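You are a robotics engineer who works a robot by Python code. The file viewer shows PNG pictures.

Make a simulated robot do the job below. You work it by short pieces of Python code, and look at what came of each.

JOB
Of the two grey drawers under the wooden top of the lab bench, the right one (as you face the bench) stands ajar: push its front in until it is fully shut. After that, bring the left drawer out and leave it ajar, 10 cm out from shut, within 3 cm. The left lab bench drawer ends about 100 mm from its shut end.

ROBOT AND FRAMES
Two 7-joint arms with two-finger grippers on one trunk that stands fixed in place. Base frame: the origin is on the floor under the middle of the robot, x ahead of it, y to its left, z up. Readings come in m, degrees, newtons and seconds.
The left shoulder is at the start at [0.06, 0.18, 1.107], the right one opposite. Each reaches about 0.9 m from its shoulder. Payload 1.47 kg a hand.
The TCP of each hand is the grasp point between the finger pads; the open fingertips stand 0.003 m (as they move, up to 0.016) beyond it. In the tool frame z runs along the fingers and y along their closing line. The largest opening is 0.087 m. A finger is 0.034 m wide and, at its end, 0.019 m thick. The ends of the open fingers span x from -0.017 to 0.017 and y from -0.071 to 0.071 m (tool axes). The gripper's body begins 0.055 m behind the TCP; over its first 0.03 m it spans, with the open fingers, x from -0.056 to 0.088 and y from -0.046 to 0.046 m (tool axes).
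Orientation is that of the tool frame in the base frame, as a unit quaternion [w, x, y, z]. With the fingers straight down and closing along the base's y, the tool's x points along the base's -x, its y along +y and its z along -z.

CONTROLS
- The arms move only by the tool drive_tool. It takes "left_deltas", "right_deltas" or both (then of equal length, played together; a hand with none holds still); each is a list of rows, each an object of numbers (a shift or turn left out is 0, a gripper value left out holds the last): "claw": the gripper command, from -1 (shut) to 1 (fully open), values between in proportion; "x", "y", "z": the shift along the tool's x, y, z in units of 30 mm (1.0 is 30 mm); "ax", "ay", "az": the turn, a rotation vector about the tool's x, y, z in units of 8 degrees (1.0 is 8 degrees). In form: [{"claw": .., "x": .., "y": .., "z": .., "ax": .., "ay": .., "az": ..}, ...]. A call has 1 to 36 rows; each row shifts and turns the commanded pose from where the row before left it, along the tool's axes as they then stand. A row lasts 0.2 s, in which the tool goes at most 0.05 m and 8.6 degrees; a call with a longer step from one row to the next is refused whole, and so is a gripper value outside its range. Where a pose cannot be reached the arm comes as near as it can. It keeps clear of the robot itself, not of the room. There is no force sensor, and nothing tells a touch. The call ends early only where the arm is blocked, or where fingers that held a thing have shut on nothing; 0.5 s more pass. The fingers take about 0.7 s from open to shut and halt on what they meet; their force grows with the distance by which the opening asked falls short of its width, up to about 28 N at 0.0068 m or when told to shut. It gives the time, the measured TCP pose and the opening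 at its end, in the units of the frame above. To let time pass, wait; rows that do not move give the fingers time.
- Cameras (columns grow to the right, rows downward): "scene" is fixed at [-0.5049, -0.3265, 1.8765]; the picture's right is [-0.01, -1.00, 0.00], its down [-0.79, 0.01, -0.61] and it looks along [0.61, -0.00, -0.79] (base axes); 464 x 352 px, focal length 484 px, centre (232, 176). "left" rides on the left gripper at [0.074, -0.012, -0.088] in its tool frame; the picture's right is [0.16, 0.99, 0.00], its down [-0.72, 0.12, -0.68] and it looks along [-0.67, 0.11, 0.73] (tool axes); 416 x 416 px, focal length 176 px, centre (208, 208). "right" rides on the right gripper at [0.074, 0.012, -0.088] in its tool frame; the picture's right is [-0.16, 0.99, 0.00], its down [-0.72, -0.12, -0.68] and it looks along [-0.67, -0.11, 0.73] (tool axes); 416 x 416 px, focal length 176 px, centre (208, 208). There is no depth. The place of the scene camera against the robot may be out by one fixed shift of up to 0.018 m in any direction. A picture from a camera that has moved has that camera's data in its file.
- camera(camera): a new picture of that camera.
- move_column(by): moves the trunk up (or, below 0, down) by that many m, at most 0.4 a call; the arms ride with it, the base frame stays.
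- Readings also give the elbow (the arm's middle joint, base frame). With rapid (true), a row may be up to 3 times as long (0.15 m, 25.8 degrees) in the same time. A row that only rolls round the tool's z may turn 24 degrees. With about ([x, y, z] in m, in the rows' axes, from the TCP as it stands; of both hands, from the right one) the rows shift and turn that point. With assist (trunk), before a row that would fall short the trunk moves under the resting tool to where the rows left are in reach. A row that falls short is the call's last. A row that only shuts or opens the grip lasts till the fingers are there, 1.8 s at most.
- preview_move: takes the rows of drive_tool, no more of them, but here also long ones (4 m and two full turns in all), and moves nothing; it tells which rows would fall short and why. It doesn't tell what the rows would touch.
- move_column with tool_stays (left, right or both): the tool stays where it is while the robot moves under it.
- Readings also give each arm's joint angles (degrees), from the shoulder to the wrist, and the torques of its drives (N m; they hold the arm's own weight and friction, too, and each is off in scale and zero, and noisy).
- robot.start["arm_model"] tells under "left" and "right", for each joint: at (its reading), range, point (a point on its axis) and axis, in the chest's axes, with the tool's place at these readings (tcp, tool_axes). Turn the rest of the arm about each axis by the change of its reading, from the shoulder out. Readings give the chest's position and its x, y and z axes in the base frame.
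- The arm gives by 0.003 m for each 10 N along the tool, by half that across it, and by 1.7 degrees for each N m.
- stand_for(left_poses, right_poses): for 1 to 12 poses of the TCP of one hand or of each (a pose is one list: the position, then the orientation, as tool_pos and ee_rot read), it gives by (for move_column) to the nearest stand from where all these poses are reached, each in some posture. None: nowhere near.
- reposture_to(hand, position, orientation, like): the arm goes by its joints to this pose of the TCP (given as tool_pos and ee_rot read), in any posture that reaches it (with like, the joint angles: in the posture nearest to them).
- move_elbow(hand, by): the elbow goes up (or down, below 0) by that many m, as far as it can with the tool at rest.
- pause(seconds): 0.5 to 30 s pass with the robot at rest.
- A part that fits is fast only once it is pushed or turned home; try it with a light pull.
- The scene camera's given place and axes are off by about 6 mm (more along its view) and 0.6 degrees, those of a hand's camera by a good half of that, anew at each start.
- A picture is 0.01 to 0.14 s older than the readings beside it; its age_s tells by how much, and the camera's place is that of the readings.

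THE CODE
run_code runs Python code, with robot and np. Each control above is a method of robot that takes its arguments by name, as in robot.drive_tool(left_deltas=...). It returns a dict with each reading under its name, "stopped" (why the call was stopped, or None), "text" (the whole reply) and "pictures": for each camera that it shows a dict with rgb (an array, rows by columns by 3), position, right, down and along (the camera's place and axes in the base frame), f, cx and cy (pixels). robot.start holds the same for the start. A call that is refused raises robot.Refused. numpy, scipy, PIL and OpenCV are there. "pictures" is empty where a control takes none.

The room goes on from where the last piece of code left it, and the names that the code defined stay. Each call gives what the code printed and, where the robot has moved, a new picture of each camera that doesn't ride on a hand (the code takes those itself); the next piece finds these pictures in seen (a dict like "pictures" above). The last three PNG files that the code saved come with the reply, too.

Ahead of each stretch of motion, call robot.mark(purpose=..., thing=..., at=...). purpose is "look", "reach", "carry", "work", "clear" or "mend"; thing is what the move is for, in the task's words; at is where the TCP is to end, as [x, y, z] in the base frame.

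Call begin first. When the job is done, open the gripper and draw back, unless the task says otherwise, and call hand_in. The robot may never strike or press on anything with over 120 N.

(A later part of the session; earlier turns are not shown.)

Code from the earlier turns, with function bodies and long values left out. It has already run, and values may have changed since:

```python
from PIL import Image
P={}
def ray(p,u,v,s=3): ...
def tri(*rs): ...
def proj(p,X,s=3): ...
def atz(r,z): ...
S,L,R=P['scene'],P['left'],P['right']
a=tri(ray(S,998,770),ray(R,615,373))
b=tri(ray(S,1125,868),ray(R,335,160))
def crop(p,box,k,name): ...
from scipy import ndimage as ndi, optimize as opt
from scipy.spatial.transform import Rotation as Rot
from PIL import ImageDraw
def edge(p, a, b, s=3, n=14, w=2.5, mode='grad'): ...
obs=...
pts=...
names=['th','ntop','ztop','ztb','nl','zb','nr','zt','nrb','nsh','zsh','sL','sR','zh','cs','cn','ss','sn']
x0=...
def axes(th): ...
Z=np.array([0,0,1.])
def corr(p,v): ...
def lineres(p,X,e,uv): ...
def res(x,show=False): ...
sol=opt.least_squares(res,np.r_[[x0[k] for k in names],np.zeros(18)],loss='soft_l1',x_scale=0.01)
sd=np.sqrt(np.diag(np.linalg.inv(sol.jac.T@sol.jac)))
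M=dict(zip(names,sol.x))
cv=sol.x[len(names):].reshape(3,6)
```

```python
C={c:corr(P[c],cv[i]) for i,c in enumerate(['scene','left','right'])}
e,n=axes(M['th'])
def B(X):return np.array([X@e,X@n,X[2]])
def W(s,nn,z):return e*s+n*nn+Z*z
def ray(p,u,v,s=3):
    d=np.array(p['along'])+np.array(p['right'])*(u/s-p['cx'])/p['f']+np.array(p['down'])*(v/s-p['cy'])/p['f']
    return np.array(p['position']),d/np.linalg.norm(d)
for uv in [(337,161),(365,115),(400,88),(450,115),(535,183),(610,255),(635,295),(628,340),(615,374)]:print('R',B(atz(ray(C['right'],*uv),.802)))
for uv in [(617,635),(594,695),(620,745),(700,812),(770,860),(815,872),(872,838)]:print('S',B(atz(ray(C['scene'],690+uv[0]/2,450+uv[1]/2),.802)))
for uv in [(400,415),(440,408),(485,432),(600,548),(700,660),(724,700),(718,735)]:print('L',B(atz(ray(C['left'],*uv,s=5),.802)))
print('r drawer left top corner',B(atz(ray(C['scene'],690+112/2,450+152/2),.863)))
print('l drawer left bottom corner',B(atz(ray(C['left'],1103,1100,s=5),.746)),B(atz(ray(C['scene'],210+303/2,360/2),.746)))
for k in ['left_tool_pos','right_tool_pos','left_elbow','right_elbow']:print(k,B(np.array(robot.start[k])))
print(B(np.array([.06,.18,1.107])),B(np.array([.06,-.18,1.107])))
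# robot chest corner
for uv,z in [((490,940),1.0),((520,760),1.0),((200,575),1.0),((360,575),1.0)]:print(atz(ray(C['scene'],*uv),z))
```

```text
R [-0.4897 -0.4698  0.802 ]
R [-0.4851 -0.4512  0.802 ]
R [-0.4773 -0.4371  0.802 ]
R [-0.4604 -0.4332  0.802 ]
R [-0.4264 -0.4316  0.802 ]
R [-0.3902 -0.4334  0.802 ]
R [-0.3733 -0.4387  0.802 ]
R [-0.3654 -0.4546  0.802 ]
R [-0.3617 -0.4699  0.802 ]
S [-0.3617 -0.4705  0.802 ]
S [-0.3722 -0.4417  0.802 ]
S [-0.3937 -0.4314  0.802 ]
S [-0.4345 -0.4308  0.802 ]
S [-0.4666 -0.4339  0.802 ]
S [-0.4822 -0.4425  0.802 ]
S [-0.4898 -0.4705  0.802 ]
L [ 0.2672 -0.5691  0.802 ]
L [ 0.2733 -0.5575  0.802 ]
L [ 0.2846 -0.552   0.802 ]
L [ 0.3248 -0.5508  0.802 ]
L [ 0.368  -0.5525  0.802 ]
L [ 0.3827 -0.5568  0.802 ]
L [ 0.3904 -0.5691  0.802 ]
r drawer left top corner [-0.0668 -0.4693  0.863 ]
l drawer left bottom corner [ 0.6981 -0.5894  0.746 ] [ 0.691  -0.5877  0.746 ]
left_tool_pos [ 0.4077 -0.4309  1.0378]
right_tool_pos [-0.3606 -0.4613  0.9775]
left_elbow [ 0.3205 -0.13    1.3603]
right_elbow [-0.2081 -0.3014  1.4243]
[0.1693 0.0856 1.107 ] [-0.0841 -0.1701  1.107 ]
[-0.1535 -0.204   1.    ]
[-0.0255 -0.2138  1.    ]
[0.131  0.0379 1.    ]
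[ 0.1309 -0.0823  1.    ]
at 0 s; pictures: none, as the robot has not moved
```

```python
from scipy.spatial.transform import Slerp
def q2R(q):return Rot.from_quat([q[1],q[2],q[3],q[0]])
def R2q(r):q=r.as_quat();return [float(q[3]),float(q[0]),float(q[1]),float(q[2])]
def ori(phi,sign=-1):
    ph=np.radians(phi);z=-n*np.cos(ph)-Z*np.sin(ph);x=sign*e;y=np.cross(z,x)
    return Rot.from_matrix(np.c_[x,y,z])
def rows_from(p0,R0,poses,claws=None):
    rows=[];p,Rr=np.array(p0),R0
    for i,(p1,R1) in enumerate(poses):
        d=Rr.inv().apply(p1-p)/.03;w=np.degrees((Rr.inv()*R1).as_rotvec())/8
        row=dict(x=float(d[0]),y=float(d[1]),z=float(d[2]),ax=float(w[0]),ay=float(w[1]),az=float(w[2]))
        if claws is not None and claws[i] is not None:row['claw']=float(claws[i])
        rows.append(row);p,Rr=p1,R1
    return rows
def bez(cp,t):
    cp=[np.array(c,float) for c in cp]
    while len(cp)>1:cp=[a*(1-t)+b*t for a,b in zip(cp,cp[1:])]
    return cp[0]
def ease(N,k=3):
    v=np.array([min(1,(i+.7)/k,(N-i-.3)/k) for i in range(N)]);return np.clip(np.cumsum(v)/v.sum(),0,1)
st=robot.start
p0=np.array(st['right_tool_pos']);R0=q2R(st['right_ee_rot'])
Rp=ori(10)
print(np.degrees((R0.inv()*Rp).magnitude()))
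N=16;ts=ease(N);sl=Slerp([0,1],Rot.concatenate([R0,Rp]))
cp=[p0,W(-.345,-.40,.96),W(-.305,-.37,.80),W(-.305,-.42,.79)]
poses=[(bez(cp,t),sl(t)) for t in ts]
for p_,r_ in poses:print(B(p_),B(r_.apply([0,0,1])))
rowsA=rows_from(p0,R0,poses,[max(-1,1-2*(i+1)/8) for i in range(N)])
push=[(W(-.305,-.42-.155*t,.79),Rp) for t in ease(10)]
r=robot.preview_move(right_deltas=rows_from(p0,R0,poses+push));print(r['text'])
r=robot.preview_move(right_deltas=rowsA);print(r)
pl=np.array(st['left_tool_pos']);Rl=q2R(st['left_ee_rot'])
Rg=ori(5);sl2=Slerp([0,1],Rot.concatenate([Rl,Rg]))
cpl=[pl,W(.38,-.41,.95),W(.328,-.41,.81),W(.328,-.48,.806)]
posesL=[(bez(cpl,t),sl2(t)) for t in ts]
r=robot.preview_move(left_deltas=rows_from(pl,Rl,posesL+[(W(.328,-.555,.802),Rg),(W(.328,-.455,.802),Rg),(W(.328,-.38,.81),Rg)]));print(r['text'])
```

```text
89.78630358757334
[-0.3598 -0.4581  0.9765] [-0.0107 -0.0217 -0.9997]
[-0.3576 -0.4507  0.9729] [-0.0322 -0.078  -0.9964]
[-0.3536 -0.4396  0.9646] [-0.0628 -0.168  -0.9838]
[-0.3487 -0.4284  0.952 ] [-0.0915 -0.2676 -0.9592]
[-0.3435 -0.4187  0.9366] [-0.1142 -0.3655 -0.9238]
[-0.338  -0.4104  0.9191] [-0.1306 -0.4603 -0.8781]
[-0.3324 -0.4038  0.9003] [-0.1405 -0.5508 -0.8227]
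[-0.327  -0.3989  0.8809] [-0.1437 -0.6357 -0.7584]
[-0.3218 -0.3959  0.8617] [-0.1402 -0.7139 -0.6861]
[-0.317  -0.3948  0.8433] [-0.1301 -0.7842 -0.6067]
[-0.3128 -0.3959  0.8264] [-0.1135 -0.8457 -0.5214]
[-0.3093 -0.3991  0.8119] [-0.0906 -0.8977 -0.4312]
[-0.3068 -0.4047  0.8005] [-0.0617 -0.9393 -0.3375]
[-0.3054 -0.4119  0.7933] [-0.0309 -0.9674 -0.2512]
[-0.305  -0.4175  0.7907] [-0.0093 -0.9805 -0.1963]
[-0.305 -0.42   0.79 ] [-0.     -0.9848 -0.1736]
right hand would fall short: row 7, 8, 9, 10, 11, 12, 13, 14 (row 7: joint 4, 7 at its end (1 is at the shoulder); short by 0.017 m and 6.0 degrees; another posture of the arm reaches the last pose; with assist the robot looks for a place from which the rows are in reach)
{'stopped': None, 'text': 'right hand would fall short: row 7, 8, 9, 10, 11, 12, 13, 14 (row 7: joint 4, 7 at its end (1 is at the shoulder); short by 0.017 m and 5.0 degrees; another posture of the arm reaches the last pose; with assist the robot looks for a place from which the rows are in reach)', 'right hand would fall short': 'row 7, 8, 9, 10, 11, 12, 13, 14 (row 7: joint 4, 7 at its end (1 is at the shoulder); short by 0.017 m and 5.0 degrees; another posture of the arm reaches the last pose; with assist the robot looks for a place from which the rows are in reach)', 'pictures': {}}
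every row is in reach
at 0 s; pictures: scene
```

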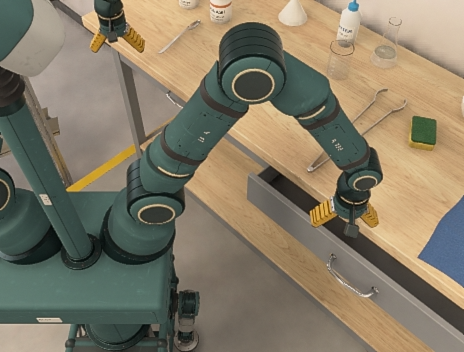

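```python
AM=robot.start['arm_model'];chest=np.array(st['chest position'])
def fk(h,q,chest=chest):
    m=AM[h];Rr=np.eye(3);t=np.zeros(3);pts=[];axs=[]
    for i in range(7):
        a=np.array(m['axis'][i]);a/=np.linalg.norm(a);p=np.array(m['point'][i])
        pts.append(Rr@p+t+chest);axs.append(Rr@a)
        Ri=Rot.from_rotvec(a*np.radians(q[i]-m['at'][i])).as_matrix()
        t=t+Rr@(p-Ri@p);Rr=Rr@Ri
    return Rr@np.array(m['tcp'])+t+chest,Rot.from_matrix(Rr@np.array(m['tool_axes']).T),np.array(pts),np.array(axs)
def ik(h,q,p,Rt):
    q=np.array(q,float)
    for it in range(60):
        pp,Rr,pts,axs=fk(h,q);err=np.r_[p-pp,(Rt*Rr.inv()).as_rotvec()]
        if np.linalg.norm(err)<1e-5:break
        J=np.r_[np.cross(axs,pp-pts).T,axs.T]
        q+=np.degrees(J.T@np.linalg.solve(J@J.T+1e-4*np.eye(6),err))*.7
    return q
def tryR(s,phi,roll,yaw=0,show=False,N=16):
    Rp=Rot.from_rotvec(Z*np.radians(yaw))*ori(phi)*Rot.from_rotvec([0,0,np.radians(roll)]);sl=Slerp([0,1],Rot.concatenate([R0,Rp]))
    cp=[p0,W(-.36+(s+.36)*.5,-.41,.95),W(s,-.37,.80),W(s,-.425,.79)]
    poses=[(bez(cp,t),sl(t)) for t in ease(N)]
    push=[(W(s,-.425-.15*t,.79),Rp) for t in ease(10)]
    q=AM['right']['at'];Q=[]
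    for p_,r_ in poses+push:q=ik('right',q,p_,r_);Q.append(q)
    Q=np.array(Q)
    print('s',s,'phi',phi,'roll',roll,'yaw',yaw,'turn',round(np.degrees((R0.inv()*Rp).magnitude())),'xtool',B(Rp.apply([1,0,0])))
    print('  pre',Q[N-1].round(),'end',Q[-1].round(),'max',np.abs(Q).max(0).round(),'elbow end',B(fk('right',Q[-1])[2][3]))
    print('  ',robot.preview_move(right_deltas=rows_from(p0,R0,poses+push))['text'][:150])
for s in(-.305,-.55):
    for roll in(0,45,90):tryR(s,10,roll)
```

```text
s -0.305 phi 10 roll 0 yaw 0 turn 90 xtool [-1. -0.  0.]
  pre [ 106.   62.   -5.  129.  116.  104. -292.] end [  96.   57.    5.  119.  133.   88. -284.] max [106.  62.   9. 150. 135. 104. 292.] elbow end [-0.3586 -0.4073  1.1565]
   right hand would fall short: row 7, 8, 9, 10, 11, 12, 13, 14 (row 7: joint 4 at its end (1 is at the shoulder); short by 0.019 m and 6.0 degrees; anot
s -0.305 phi 10 roll 45 yaw 0 turn 80 xtool [-0.7071  0.1228 -0.6964]
  pre [ 113.   62.    2.  129.  113.   97. -250.] end [ 103.   58.   13.  119.  130.   83. -243.] max [113.  62.  13. 146. 130.  97. 250.] elbow end [-0.3803 -0.3803  1.153 ]
   right hand would fall short: row 5, 6, 7, 8, 9, 10, 11, 12, 13, 14, 15, 19, 21, 23 (row 5: joint 7 at its end (1 is at the shoulder); short by 0.007 m
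s -0.305 phi 10 roll 90 yaw 0 turn 90 xtool [-0.      0.1736 -0.9848]
  pre [ 119.   63.    8.  129.  110.   92. -207.] end [ 108.   59.   19.  119.  128.   80. -201.] max [119.  63.  19. 142. 128.  92. 208.] elbow end [-0.3951 -0.3587  1.1482]
   right hand would fall short: row 9, 10, 11, 12, 13, 14 (row 9: joint 6, 7 at its end (1 is at the shoulder); short by 0.006 m and 2.0 degrees; another
s -0.55 phi 10 roll 0 yaw 0 turn 90 xtool [-1. -0.  0.]
  pre [ 130.   63.   11.   89.   97.   80. -258.] end [ 118.   64.   16.   79.  105.   68. -253.] max [130.  64.  16. 127. 105.  80. 258.] elbow end [-0.4255 -0.2999  1.1259]
   right hand would fall short: row 5, 6, 7, 8, 9, 10, 11, 12, 13, 14, 15 (row 5: joint 1, 7 at its end (1 is at the shoulder); short by 0.007 m and 2.0 
s -0.55 phi 10 roll 45 yaw 0 turn 80 xtool [-0.7071  0.1228 -0.6964]
  pre [ 131.   63.   13.   89.   96.   79. -213.] end [ 119.   64.   18.   79.  104.   67. -208.] max [131.  64.  18. 124. 104.  79. 213.] elbow end [-0.4274 -0.295   1.1252]
   right hand would fall short: row 6, 7, 8, 9, 10, 11, 12, 13, 14, 15 (row 6: joint 1, 7 at its end (1 is at the shoulder); short by 0.008 m and 2.0 deg
s -0.55 phi 10 roll 90 yaw 0 turn 90 xtool [-0.      0.1736 -0.9848]
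  pre [ 131.   63.   13.   89.   96.   79. -168.] end [ 119.   64.   18.   79.  104.   67. -163.] max [131.  64.  18. 122. 104.  79. 170.] elbow end [-0.4274 -0.295   1.1252]
   every row is in reach
at 0 s; pictures: scene
```

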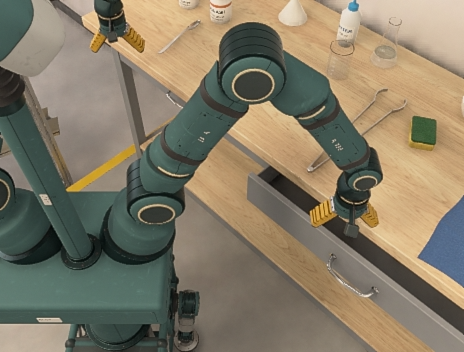

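```python
def plan(s,phi,roll,yaw=0,N=16,npre=-.425,z=.788):
    Rp=Rot.from_rotvec(Z*np.radians(yaw))*ori(phi)*Rot.from_rotvec([0,0,np.radians(roll)])
    cp=[p0,W(-.36+(s+.36)*.5,-.43,.95),W(s,npre+.045,z+.02),W(s,npre,z)]
    ts=ease(N);q0=np.array(AM['right']['at'])
    qe=ik('right',[95,60,-15,125,-55,-95,-90],cp[-1],Rp)
    Q=[];poses=[]
    for t in ts:
        q=q0+(qe-q0)*t;p=bez(cp,t)
        for it in range(30):
            pp,Rr,pts_,axs=fk('right',q);J=np.cross(axs,pp-pts_).T[:,:4]
            q[:4]+=np.degrees(J.T@np.linalg.solve(J@J.T+1e-5*np.eye(3),p-pp))
        Q.append(q);poses.append((p,fk('right',q)[1]))
    poses[-1]=(cp[-1],Rp)
    return np.array(Q),poses,Rp
for s,phi,roll,yaw in[(-.305,10,0,0),(-.305,10,20,-15),(-.305,10,45,0),(-.55,10,0,0)]:
    Q,poses,Rp=plan(s,phi,roll,yaw)
    print(s,phi,roll,yaw);print(Q[[3,6,9,12,15]].round())
    rows=rows_from(p0,R0,poses);print('turns',np.round([8*np.linalg.norm([r['ax'],r['ay'],r['az']]) for r in rows],1))
    push=[(W(s,-.425-.15*t,.788),Rp) for t in ease(10)]
    print('  ',robot.preview_move(right_deltas=rows_from(p0,R0,poses+push))['text'][:250])
```

```text
-0.305 10 0 0
[[  83.    1.   -6.  138.  -12.    5.  -93.]
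 [  86.   11.   -9.  148.  -25.  -28.  -97.]
 [  92.   30.  -12.  149.  -38.  -61. -101.]
 [  96.   52.  -14.  140.  -52.  -93. -105.]
 [  96.   64.  -14.  129.  -59. -112. -108.]]
turns [1.9 5.1 7.6 7.6 6.7 6.  5.4 5.1 5.2 5.7 6.4 7.5 8.8 9.3 6.7 2.9]
   right hand would fall short: row 7, 8, 9, 10, 11, 12, 13, 14, 15, 16, 17 (row 7: joint 4 at its end (1 is at the shoulder); short by 0.01 m and 3.0 degrees; another posture of the arm reaches the last pose; with assist the robot looks for a place fro
-0.305 10 20 -15
[[  85.    1.   -4.  138.   -9.    5.  -89.]
 [  90.   11.   -4.  149.  -20.  -29.  -90.]
 [  97.   30.   -5.  151.  -30.  -62.  -91.]
 [ 101.   53.   -5.  143.  -40.  -95.  -91.]
 [ 102.   65.   -3.  134.  -46. -114.  -92.]]
turns [1.7 4.4 6.4 6.3 5.5 4.8 4.4 4.4 4.7 5.4 6.3 7.3 8.6 9.  6.4 2.8]
   right hand would fall short: row 7, 8, 9, 10, 11, 12, 13, 14, 15, 16, 17, 18, 19, 20 (row 7: joint 4 at its end (1 is at the shoulder); short by 0.014 m and 3.0 degrees; another posture of the arm reaches the last pose; with assist the robot looks fo
-0.305 10 45 0
[[  84.    1.   -4.  137.  -13.    6.  -84.]
 [  90.   10.   -5.  147.  -27.  -25.  -79.]
 [  98.   29.   -7.  148.  -41.  -56.  -74.]
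 [ 103.   51.   -8.  140.  -55.  -88.  -69.]
 [ 104.   63.   -7.  129.  -63. -105.  -67.]]
turns [1.6 4.1 5.9 5.7 4.9 4.4 4.3 4.8 5.5 6.4 7.4 8.4 9.6 9.7 6.7 2.9]
   right hand would fall short: row 7, 8, 9, 10, 11, 12, 13 (row 7: joint 4 at its end (1 is at the shoulder); short by 0.004 m and 1.0 degrees; another posture of the arm reaches the last pose; with assist the robot looks for a place from which the row
-0.55 10 0 0
[[ 87.   6.  -8. 129. -13.   7. -85.]
 [ 94.  18. -12. 130. -27. -23. -82.]
 [101.  34. -16. 124. -41. -52. -78.]
 [107.  53. -18. 106. -56. -82. -74.]
 [109.  64. -19.  89. -64. -99. -72.]]
turns [ 1.7  4.4  6.3  6.2  5.6  5.2  5.1  5.3  5.8  6.5  7.5  8.6  9.9 10.3
  7.3  3.2]
   every row is in reach
at 0 s; pictures: scene
```

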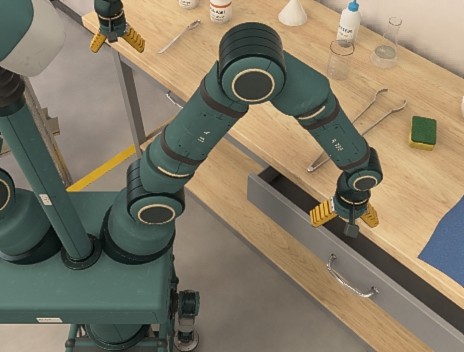

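```python
def boxpts(lo,hi,k=6):return np.array(np.meshgrid(*[np.linspace(a,b,k) for a,b in zip(lo,hi)])).reshape(3,-1).T
def handpts(gap):
    y=gap/2+.022+gap*.07
    return np.r_[boxpts([-.018,-y,-.055],[.018,y,.016-.15*gap])],np.r_[boxpts([-.056,-.046,-.2],[.056,.046,-.055],8),boxpts([0,-.035,-.11],[.1,.035,-.055])]
def dist(Pb,lo,hi):return np.linalg.norm(np.maximum(0,np.maximum(np.array(lo)-Pb,Pb-np.array(hi))),axis=1).min()
BM=np.array([e,n,Z])
def clear(p,Rr,gap,nr=-.470,nl=-.5885):
    out=[]
    for H in handpts(gap):
        Pb=(Rr.apply(H)+p)@BM.T
        out.append([dist(Pb,[-1,-1.2,.862],[.85,-.537,.9]),dist(Pb,[-.79,-1,.746],[-.06,nr,.863]),dist(Pb,[-.5,nr,.792],[-.35,nr+.045,.812]),dist(Pb,[-.04,-1,.746],[.7,nl,.863])])
    return np.round(out,3).tolist()
sP=-.545;zP=.788
Q,posesA,Rp=plan(sP,10,0,0,N=20,npre=-.425)
clA=[max(-1,1-2*(i+1)/6) for i in range(20)]
rowsA=rows_from(p0,R0,posesA,clA);print(np.round([8*np.linalg.norm([r['ax'],r['ay'],r['az']]) for r in rowsA],1))
for i,(p_,r_) in enumerate(posesA):print(B(p_),clear(p_,r_,.087*(clA[max(0,i-3)]+1)/2))
print(clear(W(sP,-.572,zP),Rp,0,nr=-.5885))
print(robot.preview_move(right_deltas=rows_from(p0,R0,posesA+[(W(sP,-.58,zP),Rp)]))['text'])
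print([proj(C['scene'],x) for x in fk('right',Q[-1])[2][3:]])
```

```text
[1.3 3.4 5.1 5.1 4.7 4.3 4.  3.9 3.9 4.1 4.4 4.8 5.3 5.9 6.6 7.3 8.2 8.3
 5.7 2.5]
[-0.3643 -0.46    0.9763] [[0.075, 0.108, 0.159, 0.33], [0.132, 0.167, 0.219, 0.325]]
[-0.3733 -0.4569  0.973 ] [[0.075, 0.104, 0.153, 0.337], [0.13, 0.16, 0.213, 0.328]]
[-0.3875 -0.4517  0.9664] [[0.075, 0.096, 0.14, 0.35], [0.125, 0.148, 0.201, 0.334]]
[-0.4031 -0.4458  0.9573] [[0.073, 0.087, 0.124, 0.364], [0.119, 0.134, 0.185, 0.342]]
[-0.4184 -0.4399  0.9467] [[0.07, 0.076, 0.11, 0.382], [0.111, 0.12, 0.167, 0.351]]
[-0.4334 -0.4341  0.9348] [[0.068, 0.064, 0.095, 0.397], [0.104, 0.107, 0.149, 0.361]]
[-0.4478 -0.4285  0.9219] [[0.071, 0.054, 0.081, 0.411], [0.098, 0.096, 0.131, 0.372]]
[-0.4617 -0.4233  0.9083] [[0.077, 0.043, 0.068, 0.424], [0.093, 0.086, 0.114, 0.383]]
[-0.4749 -0.4186  0.8942] [[0.086, 0.033, 0.055, 0.438], [0.09, 0.077, 0.098, 0.395]]
[-0.4873 -0.4145  0.8799] [[0.09, 0.027, 0.041, 0.45], [0.091, 0.07, 0.084, 0.407]]
[-0.4987 -0.4112  0.8657] [[0.093, 0.026, 0.028, 0.462], [0.094, 0.064, 0.071, 0.42]]
[-0.5092 -0.4088  0.8519] [[0.096, 0.029, 0.017, 0.475], [0.1, 0.06, 0.063, 0.433]]
[-0.5185 -0.4074  0.8386] [[0.099, 0.03, 0.01, 0.486], [0.108, 0.058, 0.056, 0.446]]
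[-0.5266 -0.4071  0.8263] [[0.103, 0.031, 0.015, 0.496], [0.117, 0.058, 0.052, 0.457]]
[-0.5333 -0.4081  0.815 ] [[0.106, 0.031, 0.02, 0.505], [0.127, 0.062, 0.048, 0.466]]
[-0.5387 -0.4105  0.8052] [[0.108, 0.031, 0.023, 0.511], [0.136, 0.069, 0.047, 0.474]]
[-0.5424 -0.4144  0.7971] [[0.109, 0.029, 0.026, 0.511], [0.145, 0.078, 0.048, 0.482]]
[-0.5444 -0.4194  0.7915] [[0.109, 0.028, 0.027, 0.51], [0.153, 0.085, 0.049, 0.489]]
[-0.545  -0.4232  0.7889] [[0.108, 0.026, 0.027, 0.509], [0.157, 0.09, 0.05, 0.494]]
[-0.545 -0.425  0.788] [[0.108, 0.025, 0.027, 0.508], [0.159, 0.091, 0.051, 0.496]]
[[0.045, 0.0, 0.027, 0.487], [0.022, 0.063, 0.023, 0.453]]
every row is in reach
[array([1009.2932,  719.4783]), array([1047.9435,  873.4863]), array([1003.87  , 1130.2556]), array([1059.2973, 1065.2629])]
at 0 s; pictures: scene
```

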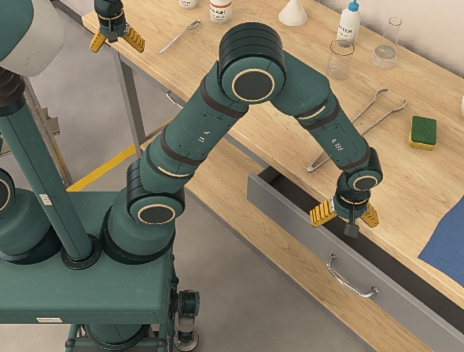

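```python
sP=-.55;N=20
cp=[p0,W(-.50,-.43,.955),W(sP,-.378,zP+.025),W(sP,-.425,zP)]
q0=np.array(AM['right']['at']);qe=ik('right',[95,60,-15,125,-55,-95,-90],cp[-1],Rp)
posesA=[]
for t in ease(N,3.5):
    q=q0+(qe-q0)*t;p=bez(cp,t)
    for it in range(30):
        pp,Rr,pts_,axs=fk('right',q);J=np.cross(axs,pp-pts_).T[:,:4]
        q[:4]+=np.degrees(J.T@np.linalg.solve(J@J.T+1e-5*np.eye(3),p-pp))
    posesA.append((p,fk('right',q)[1]))
posesA[-1]=(cp[-1],Rp)
rowsA=rows_from(p0,R0,posesA,clA)
mt=max(8*np.linalg.norm([r['ax'],r['ay'],r['az']]) for r in rowsA)
mc=min(np.min(clear(p_,r_,.087*(clA[max(0,i-3)]+1)/2)) for i,(p_,r_) in enumerate(posesA))
pv=robot.preview_move(right_deltas=rows_from(p0,R0,posesA+[(W(sP,-.58,zP),Rp)]))['text']
print(mt,mc,pv)
def snap(c,name,k=3):
    p=robot.camera(camera=c)['pictures'][c];im=Image.fromarray(p['rgb']);im.resize((im.width*k,im.height*k),Image.BICUBIC).save(name);return p
if mt<8.55 and mc>.018 and pv.startswith('every'):
    robot.mark(purpose='reach',thing='front of the right drawer',at=cp[-1].tolist())
    r1=robot.drive_tool(right_deltas=rowsA);print(r1['text']);print(B(np.array(r1['right_tool_pos'])))
    R1=snap('right','r1.png');S1=snap('scene','s1.png')
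```

```text
8.652159541612878 0.022 every row is in reach
at 0 s; pictures: scene
```

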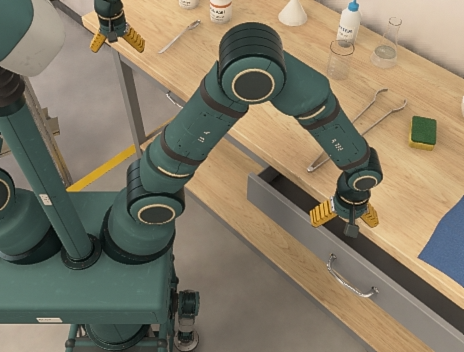

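```python
N=21;clA=[max(-1,1-2*(i+1)/6) for i in range(N)]
posesA=[]
for t in ease(N,3.5):
    q=q0+(qe-q0)*t;p=bez(cp,t)
    for it in range(30):
        pp,Rr,pts_,axs=fk('right',q);J=np.cross(axs,pp-pts_).T[:,:4]
        q[:4]+=np.degrees(J.T@np.linalg.solve(J@J.T+1e-5*np.eye(3),p-pp))
    posesA.append((p,fk('right',q)[1]))
posesA[-1]=(cp[-1],Rp)
rowsA=rows_from(p0,R0,posesA,clA)
mt=max(8*np.linalg.norm([r['ax'],r['ay'],r['az']]) for r in rowsA)
mc=min(np.min(clear(p_,r_,.087*(clA[max(0,i-3)]+1)/2)) for i,(p_,r_) in enumerate(posesA))
pv=robot.preview_move(right_deltas=rows_from(p0,R0,posesA+[(W(sP,-.58,zP),Rp)]))['text']
print(mt,mc,pv)
if mt<8.55 and mc>.018 and pv.startswith('every'):
    robot.mark(purpose='reach',thing='front of the right drawer',at=cp[-1].tolist())
    r1=robot.drive_tool(right_deltas=rowsA);print(r1['text']);print(B(np.array(r1['right_tool_pos'])))
    R1=snap('right','r1.png');S1=snap('scene','s1.png')
```

```text
8.27955122802517 0.022 every row is in reach
time: 4.6
left_tool_pos: [0.5929, -0.019, 1.0378]
left_ee_rot: [0.0, 0.0, 1.0, 0.001]
left_finger_gap: 0.0867
left_joint angles: [-28.0, 46.9, -7.9, 80.8, -14.6, 61.1, 30.4]
left_joint torques: [-6.38, -20.93, 1.86, -8.53, 0.03, 0.11, -0.02]
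left_elbow: [0.3192, 0.1333, 1.3603]
right_tool_pos: [-0.0917, -0.6886, 0.7858]
right_ee_rot: [0.245, -0.291, 0.707, -0.596]
right_finger_gap: 0.0
right_joint angles: [115.5, 63.0, -9.8, 89.2, -69.6, -94.0, -74.5]
right_joint torques: [4.38, -19.88, -2.56, -3.23, 0.36, -1.13, 0.12]
right_elbow: [-0.0922, -0.5094, 1.1282]
right joints allow a turn about the tool's z of: [250.0, -100.0]
trunk travel left (down, up): [-0.107, 0.123]
chest position: [0.0308, -0.0003, 1.1098]
chest axes: [[1.0, 0.0, 0.0], [0.0, 1.0, 0.0], [0.0, 0.0, 1.0]]
[-0.5499 -0.4245  0.7858]
at 5 s; pictures: scene, r1.png, s1.png
```

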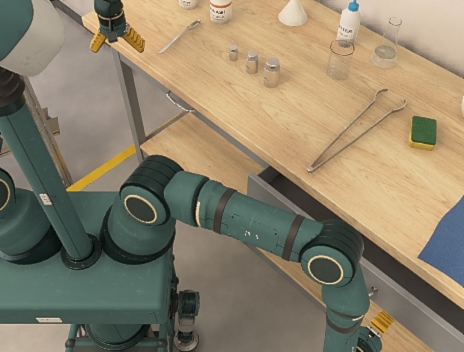

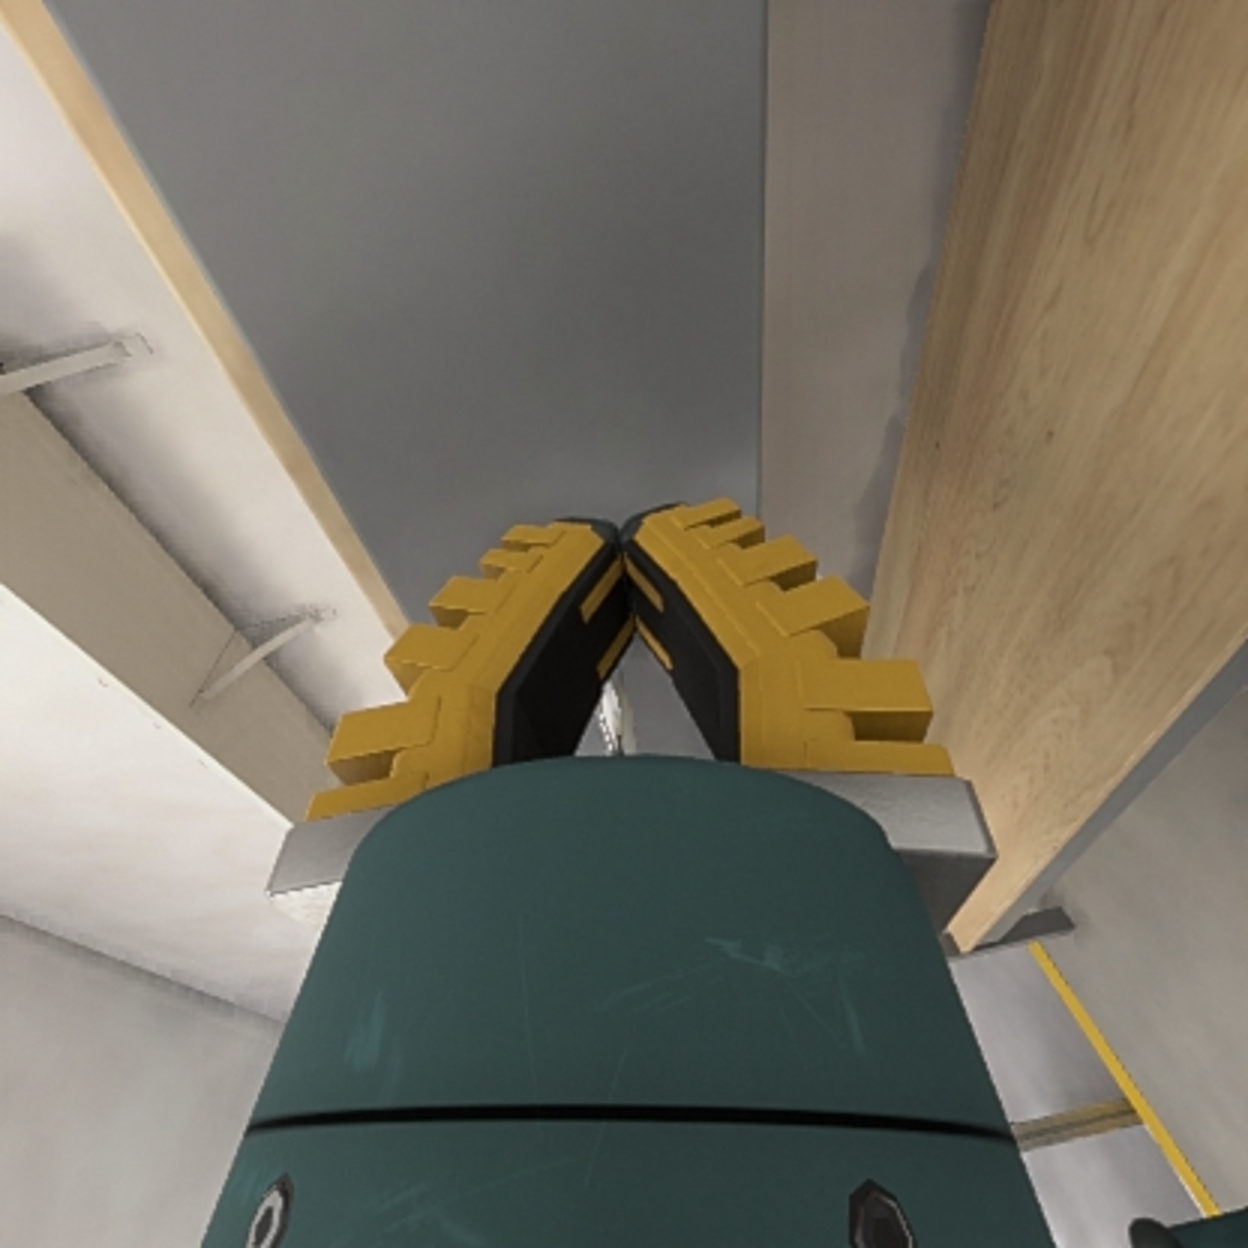

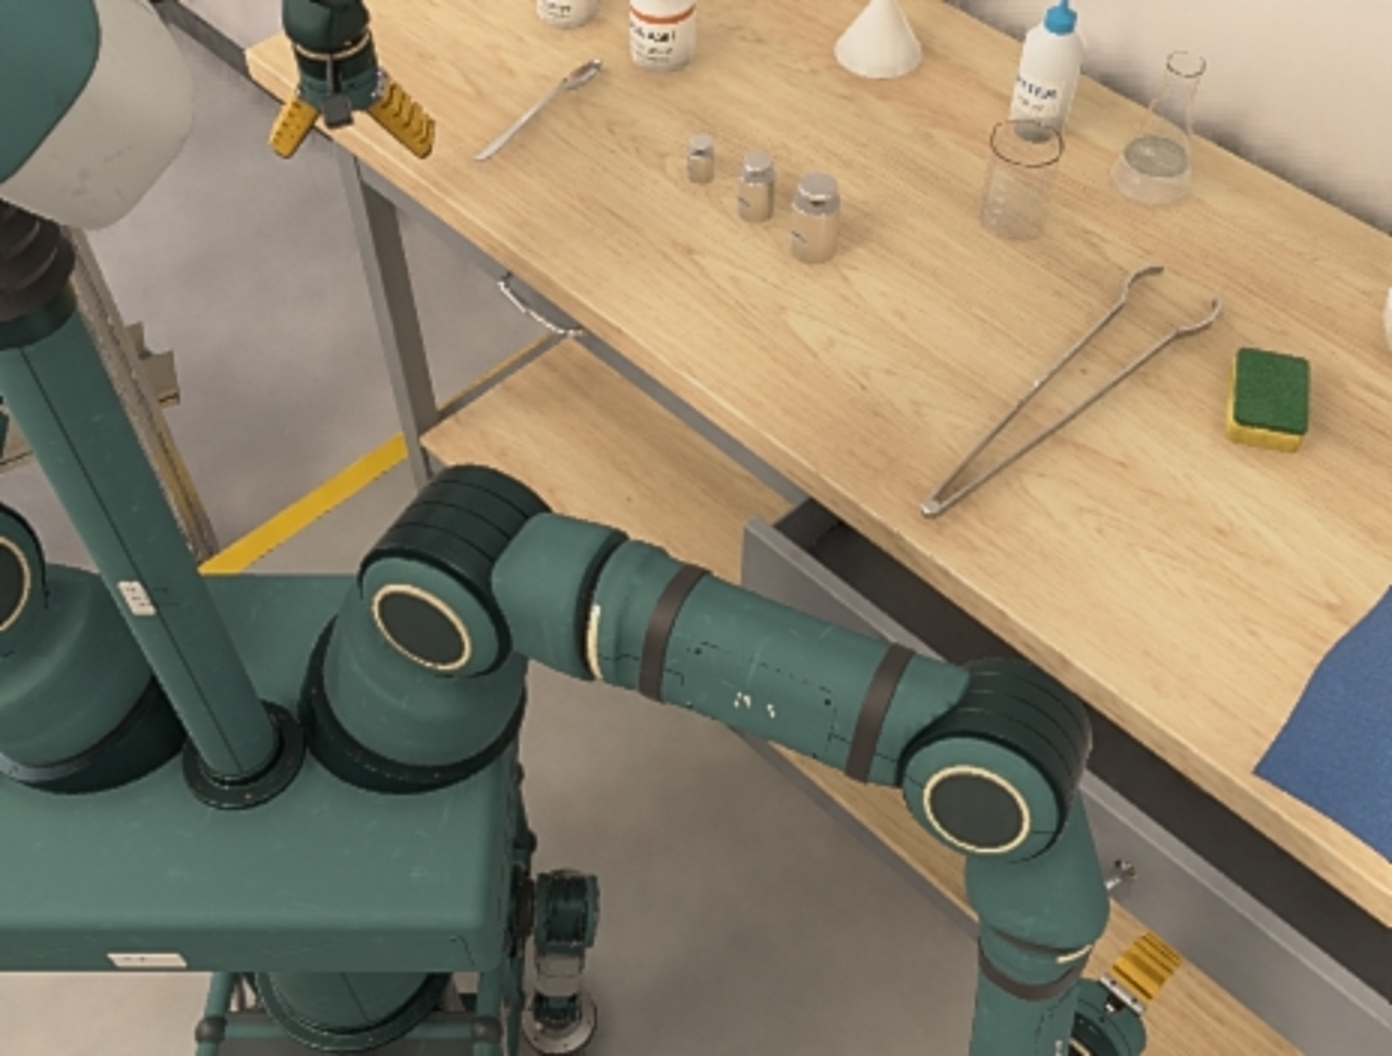

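```python
views={'scene':(P['scene'],0),'left':(P['left'],1),'right':(P['right'],2),'R1':(R1,2)}
obs[17]=('left','tb',obs[17][2][:11])
obs+=[('R1','rb',edge(R1,(767,10),(760,480))),('R1','rtf',edge(R1,(62,15),(395,600),w=3)),('R1','top',edge(R1,(10,35),(375,615),w=3)),('R1','sh',edge(R1,(1235,645),(1000,900),w=3))]
def corr2(p,v):
    A=np.c_[p['right'],p['down'],p['along']];return corr(p,np.r_[A@v[:3],A@v[3:]])
def res(x,show=False):
    m=dict(zip(names,x));cv=x[len(names):].reshape(3,6)
    C={c:corr2(p,cv[i]) for c,(p,i) in views.items()}
    e,n=axes(m['th'])
    Ls=dict(top=(m['ntop']-.001,m['ztop']-.001),tb=(m['ntop'],m['ztb']),lb=(m['nl'],m['zb']),rb=(m['nr'],m['zb']),rtf=(m['nr']-.0005,m['zt']-.0005),rtb=(m['nrb'],m['zt']),sh=(m['nsh'],m['zsh']))
    r=[]
    for c,l,uv in obs:
        rr=lineres(C[c],n*Ls[l][0]+Z*Ls[l][1],e,uv);r+=list(rr/0.7)
        if show:print(c,l,np.round(np.median(rr),2),np.round(rr.std(),2),end='; ')
    Xs=dict(hL=e*m['sL']+n*m['nr']+Z*m['zh'],hR=e*m['sR']+n*m['nr']+Z*m['zh'],cloth=e*m['cs']+n*m['cn']+Z*(m['ztop']+.002),spoon=e*m['ss']+n*m['sn']+Z*(m['ztop']+.003))
    for k,v in pts.items():
        for c,uv in v:r+=list((proj(C[c],Xs[k])-uv)/3/0.7)
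    r+=list(cv[0,:3]/.009)+list(cv[0,3:]/np.radians(.4))
    for i in(1,2):r+=list(cv[i,:3]/.0025)+list(cv[i,3:]/np.radians(.25))
    return np.array(r)
def fit():
    sol=opt.least_squares(res,np.r_[[M[k] for k in names],np.zeros(18)],loss='soft_l1',x_scale=0.01)
    res(sol.x,True);sd=np.sqrt(np.diag(np.linalg.inv(sol.jac.T@sol.jac)))
    print();print([(k,round(float(v),4),round(float(s),4)) for k,v,s in zip(names,sol.x,sd)]);print(sol.x[len(names):].reshape(3,6))
    return dict(zip(names,sol.x)),sol.x[len(names):].reshape(3,6)
M2,cv2=fit()
e2,n2=axes(M2['th']);pc=np.array(r1['right_tool_pos']);print('tcp to open face',pc@n2-M2['nr'],'to shut face',pc@n2-M2['nl'])
```

```text
scene top -0.09 0.51; scene top 0.16 0.36; scene top 0.16 0.2; scene tb -0.11 0.06; scene tb -0.2 0.07; scene tb -0.06 0.05; scene lb -0.15 0.58; scene lb 0.1 0.06; scene rb -0.03 0.19; scene rb 0.09 0.1; scene rtb -0.01 0.05; scene rtb -0.02 0.03; scene rtf 0.02 0.13; scene rtf 0.06 0.09; scene sh 0.08 0.07; left top 0.06 0.1; left tb -0.05 0.04; left tb -0.04 0.08; left lb -0.03 0.09; left lb 0.06 0.06; left sh 0.01 0.08; right top -0.17 1.33; right tb 0.13 0.04; right tb 0.04 0.09; right rtb 0.01 0.08; right rtf 0.0 0.12; right rb -0.06 0.04; right rb -0.07 0.18; R1 rb -0.03 0.4; R1 rtf 0.07 0.65; R1 top 0.08 0.54; R1 sh -0.07 0.23; 
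[('th', 0.787, 0.0018), ('ntop', -0.536, 0.0014), ('ztop', 0.8998, 0.0014), ('ztb', 0.8629, 0.0014), ('nl', -0.5917, 0.0016), ('zb', 0.7396, 0.0013), ('nr', -0.4721, 0.0014), ('zt', 0.8579, 0.0015), ('nrb', -0.4879, 0.0014), ('nsh', -0.5931, 0.0051), ('zsh', 0.2367, 0.012), ('sL', -0.3642, 0.0024), ('sR', -0.495, 0.0023), ('zh', 0.7957, 0.0023), ('cs', -0.5248, 0.0024), ('cn', -0.548, 0.0016), ('ss', 0.4534, 0.004), ('sn', -0.5972, 0.002)]
[[ 0.0049 -0.012  -0.0174 -0.0074 -0.0022 -0.0088]
 [ 0.0005 -0.0019  0.0006  0.0017  0.002  -0.0062]
 [-0.0009  0.0003  0.0008 -0.002  -0.0047 -0.0096]]
tcp to open face 0.05089651475034096 to shut face 0.17055244864827984
at 5 s; pictures: none, as the robot has not moved
```

```python
M=M2;cv=cv2;pcmd=posesA[-1][0]
e,n=axes(M['th']);BM=np.array([e,n,Z])
steps=np.array([6,11,12,12,14,15,15,15,14,12,10,8,6,4,2])/1000;print(steps.sum())
posesP=[(pcmd-n*d,Rp) for d in np.cumsum(steps)]
robot.mark(purpose='work',thing='right drawer: push its front shut',at=posesP[-1][0].tolist())
r2=robot.drive_tool(right_deltas=rows_from(pcmd,Rp,posesP));print(r2['text']);print(B(pc),B(np.array(r2['right_tool_pos'])),B(posesP[-1][0]))
R2=snap('right','r2.png');S2=snap('scene','s2.png')
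```

```text
0.15600000000000003
time: 7.8
left_tool_pos: [0.5926, -0.0185, 1.038]
left_ee_rot: [0.0, 0.0, 1.0, 0.001]
left_finger_gap: 0.0867
left_joint angles: [-28.0, 46.9, -7.9, 80.8, -14.6, 61.1, 30.4]
left_joint torques: [-6.15, -20.56, 1.77, -8.54, 0.02, 0.06, -0.1]
left_elbow: [0.3192, 0.1333, 1.3603]
right_tool_pos: [0.0163, -0.7966, 0.7866]
right_ee_rot: [0.245, -0.29, 0.707, -0.596]
right_finger_gap: 0.0
right_joint angles: [104.3, 63.0, -5.5, 78.6, -61.1, -79.6, -68.0]
right_joint torques: [-0.99, -23.16, 0.5, -6.49, 1.01, -1.1, 0.09]
right_elbow: [-0.0278, -0.5357, 1.1173]
right joints allow a turn about the tool's z of: [240.0, -110.0]
trunk travel left (down, up): [-0.107, 0.123]
chest position: [0.0304, 0.0002, 1.1098]
chest axes: [[1.0, 0.0, 0.0004], [0.0, 1.0, -0.0005], [-0.0004, 0.0005, 1.0]]
[-0.5524 -0.4212  0.7858] [-0.5527 -0.5739  0.7866] [-0.5526 -0.5777  0.788 ]
at 8 s; pictures: scene, r2.png, s2.png
```

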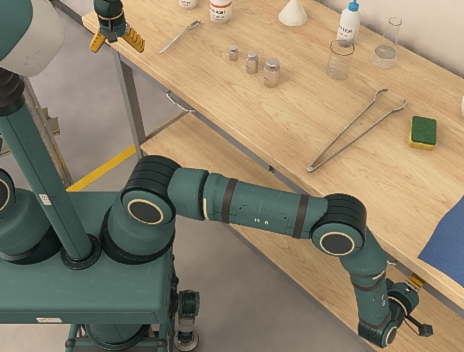

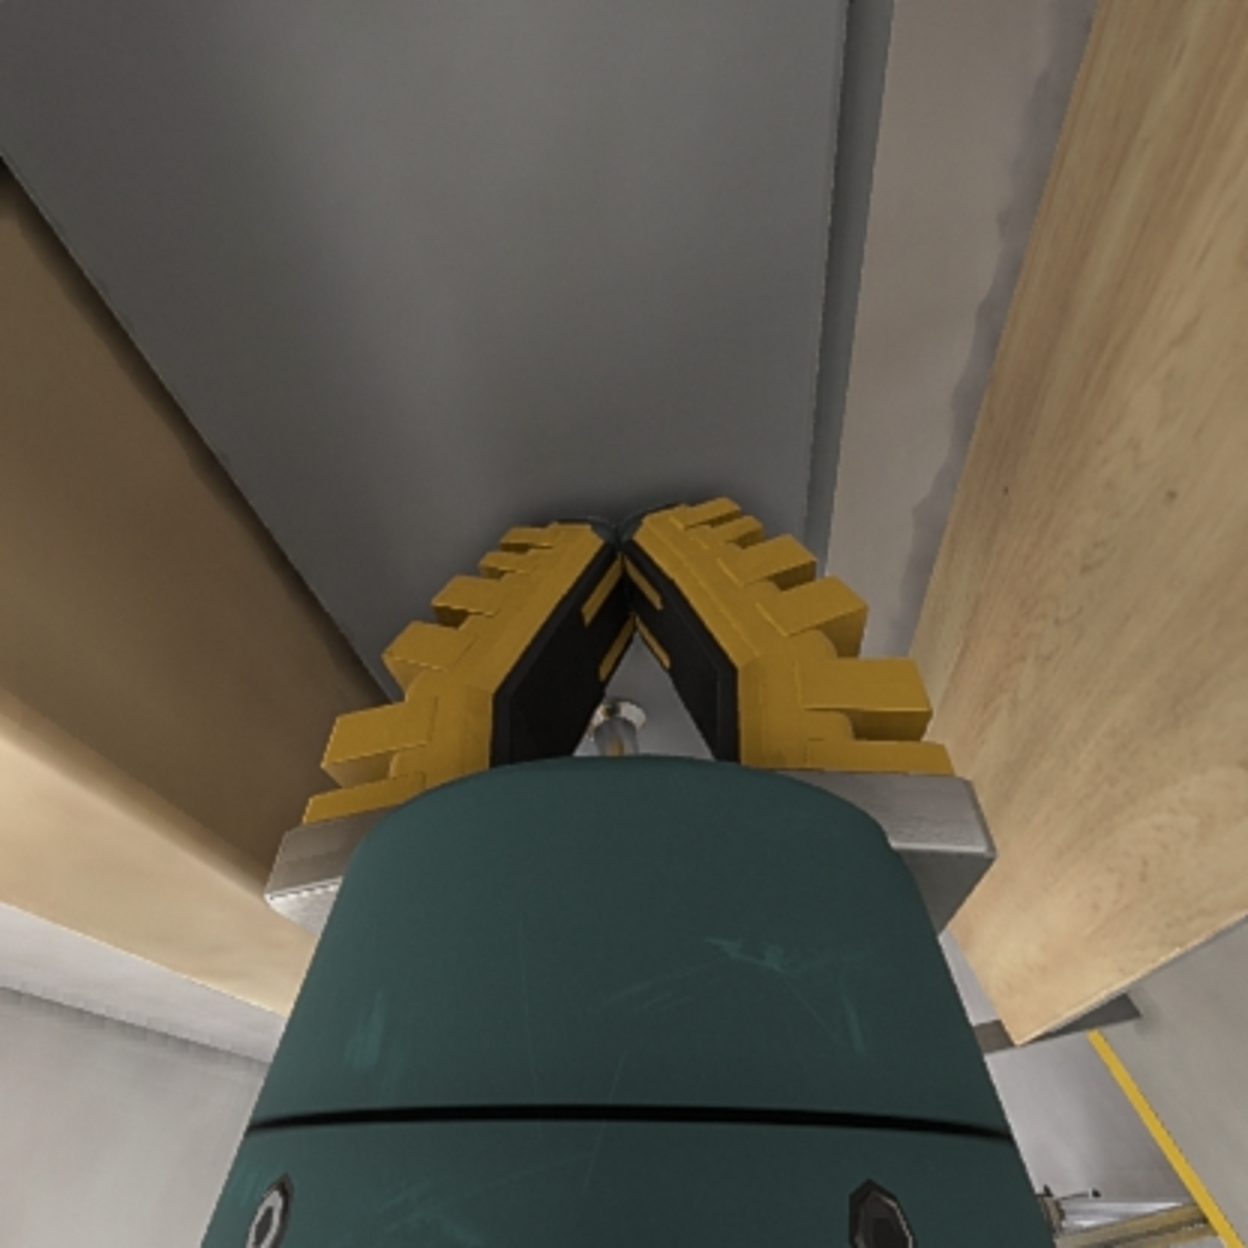

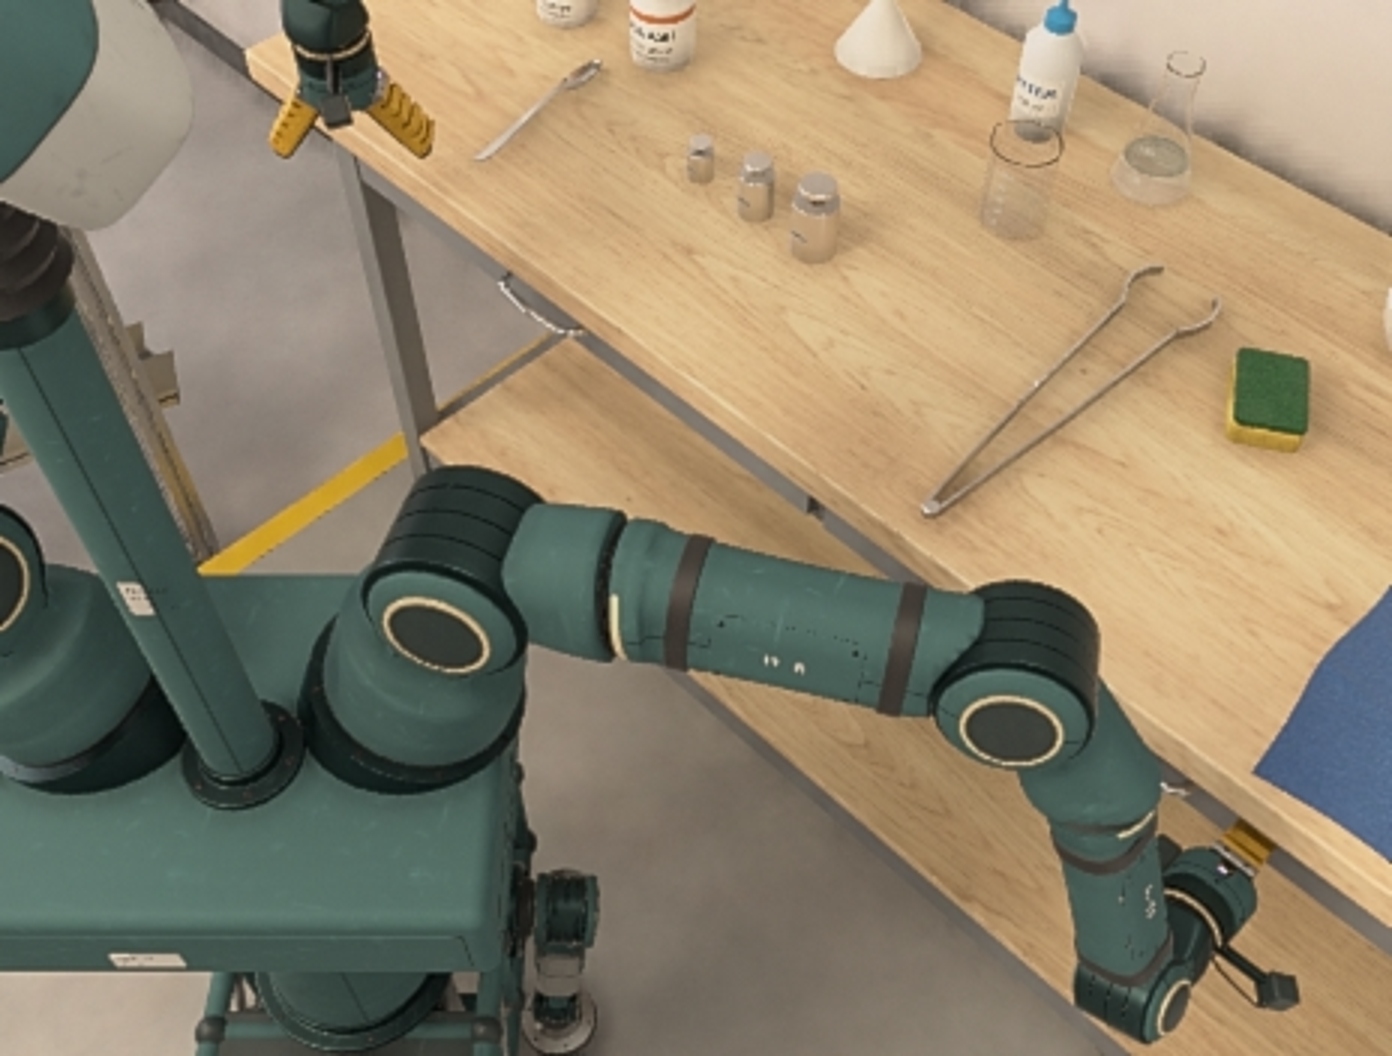

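```python
def avg(c,k=6):
    ps=[robot.camera(camera=c)['pictures'][c] for _ in range(k)];p=dict(ps[-1]);p['rgb']=np.mean([q['rgb'] for q in ps],0).round().astype(np.uint8);return p
S2=avg('scene',3);Cs=corr2(S2,cv[0])
def nof(p,Cc,a,b,z,**k):
    return np.array([B(atz(ray(Cc,u,v,s=1),z))[:2] for u,v in edge(p,a,b,**k)])
for a,b in[((600,356),(795,508)),((828,530),(880,571)),((1185,806),(1215,830)),((1285,883),(1385,962))]:
    x=nof(S2,Cs,a,b,M['zb']);print(x[[0,-1],0],np.median(x[:,1]),x[:,1].std())
print(M['nl'])
crop(S2,(235,140,315,200),14,'a.png')
```

```text
[ 0.269  -0.0253] -0.5923302916624151 0.0003460988121314277
[-0.0682 -0.1391] -0.5921203772276746 0.0022092417161744876
[-0.4914 -0.5227] -0.5922303750655149 0.000191560614899746
[-0.5916 -0.6863] -0.5923459693741155 0.0002451664090589331
-0.5917330290019313
at 8 s; pictures: a.png
```

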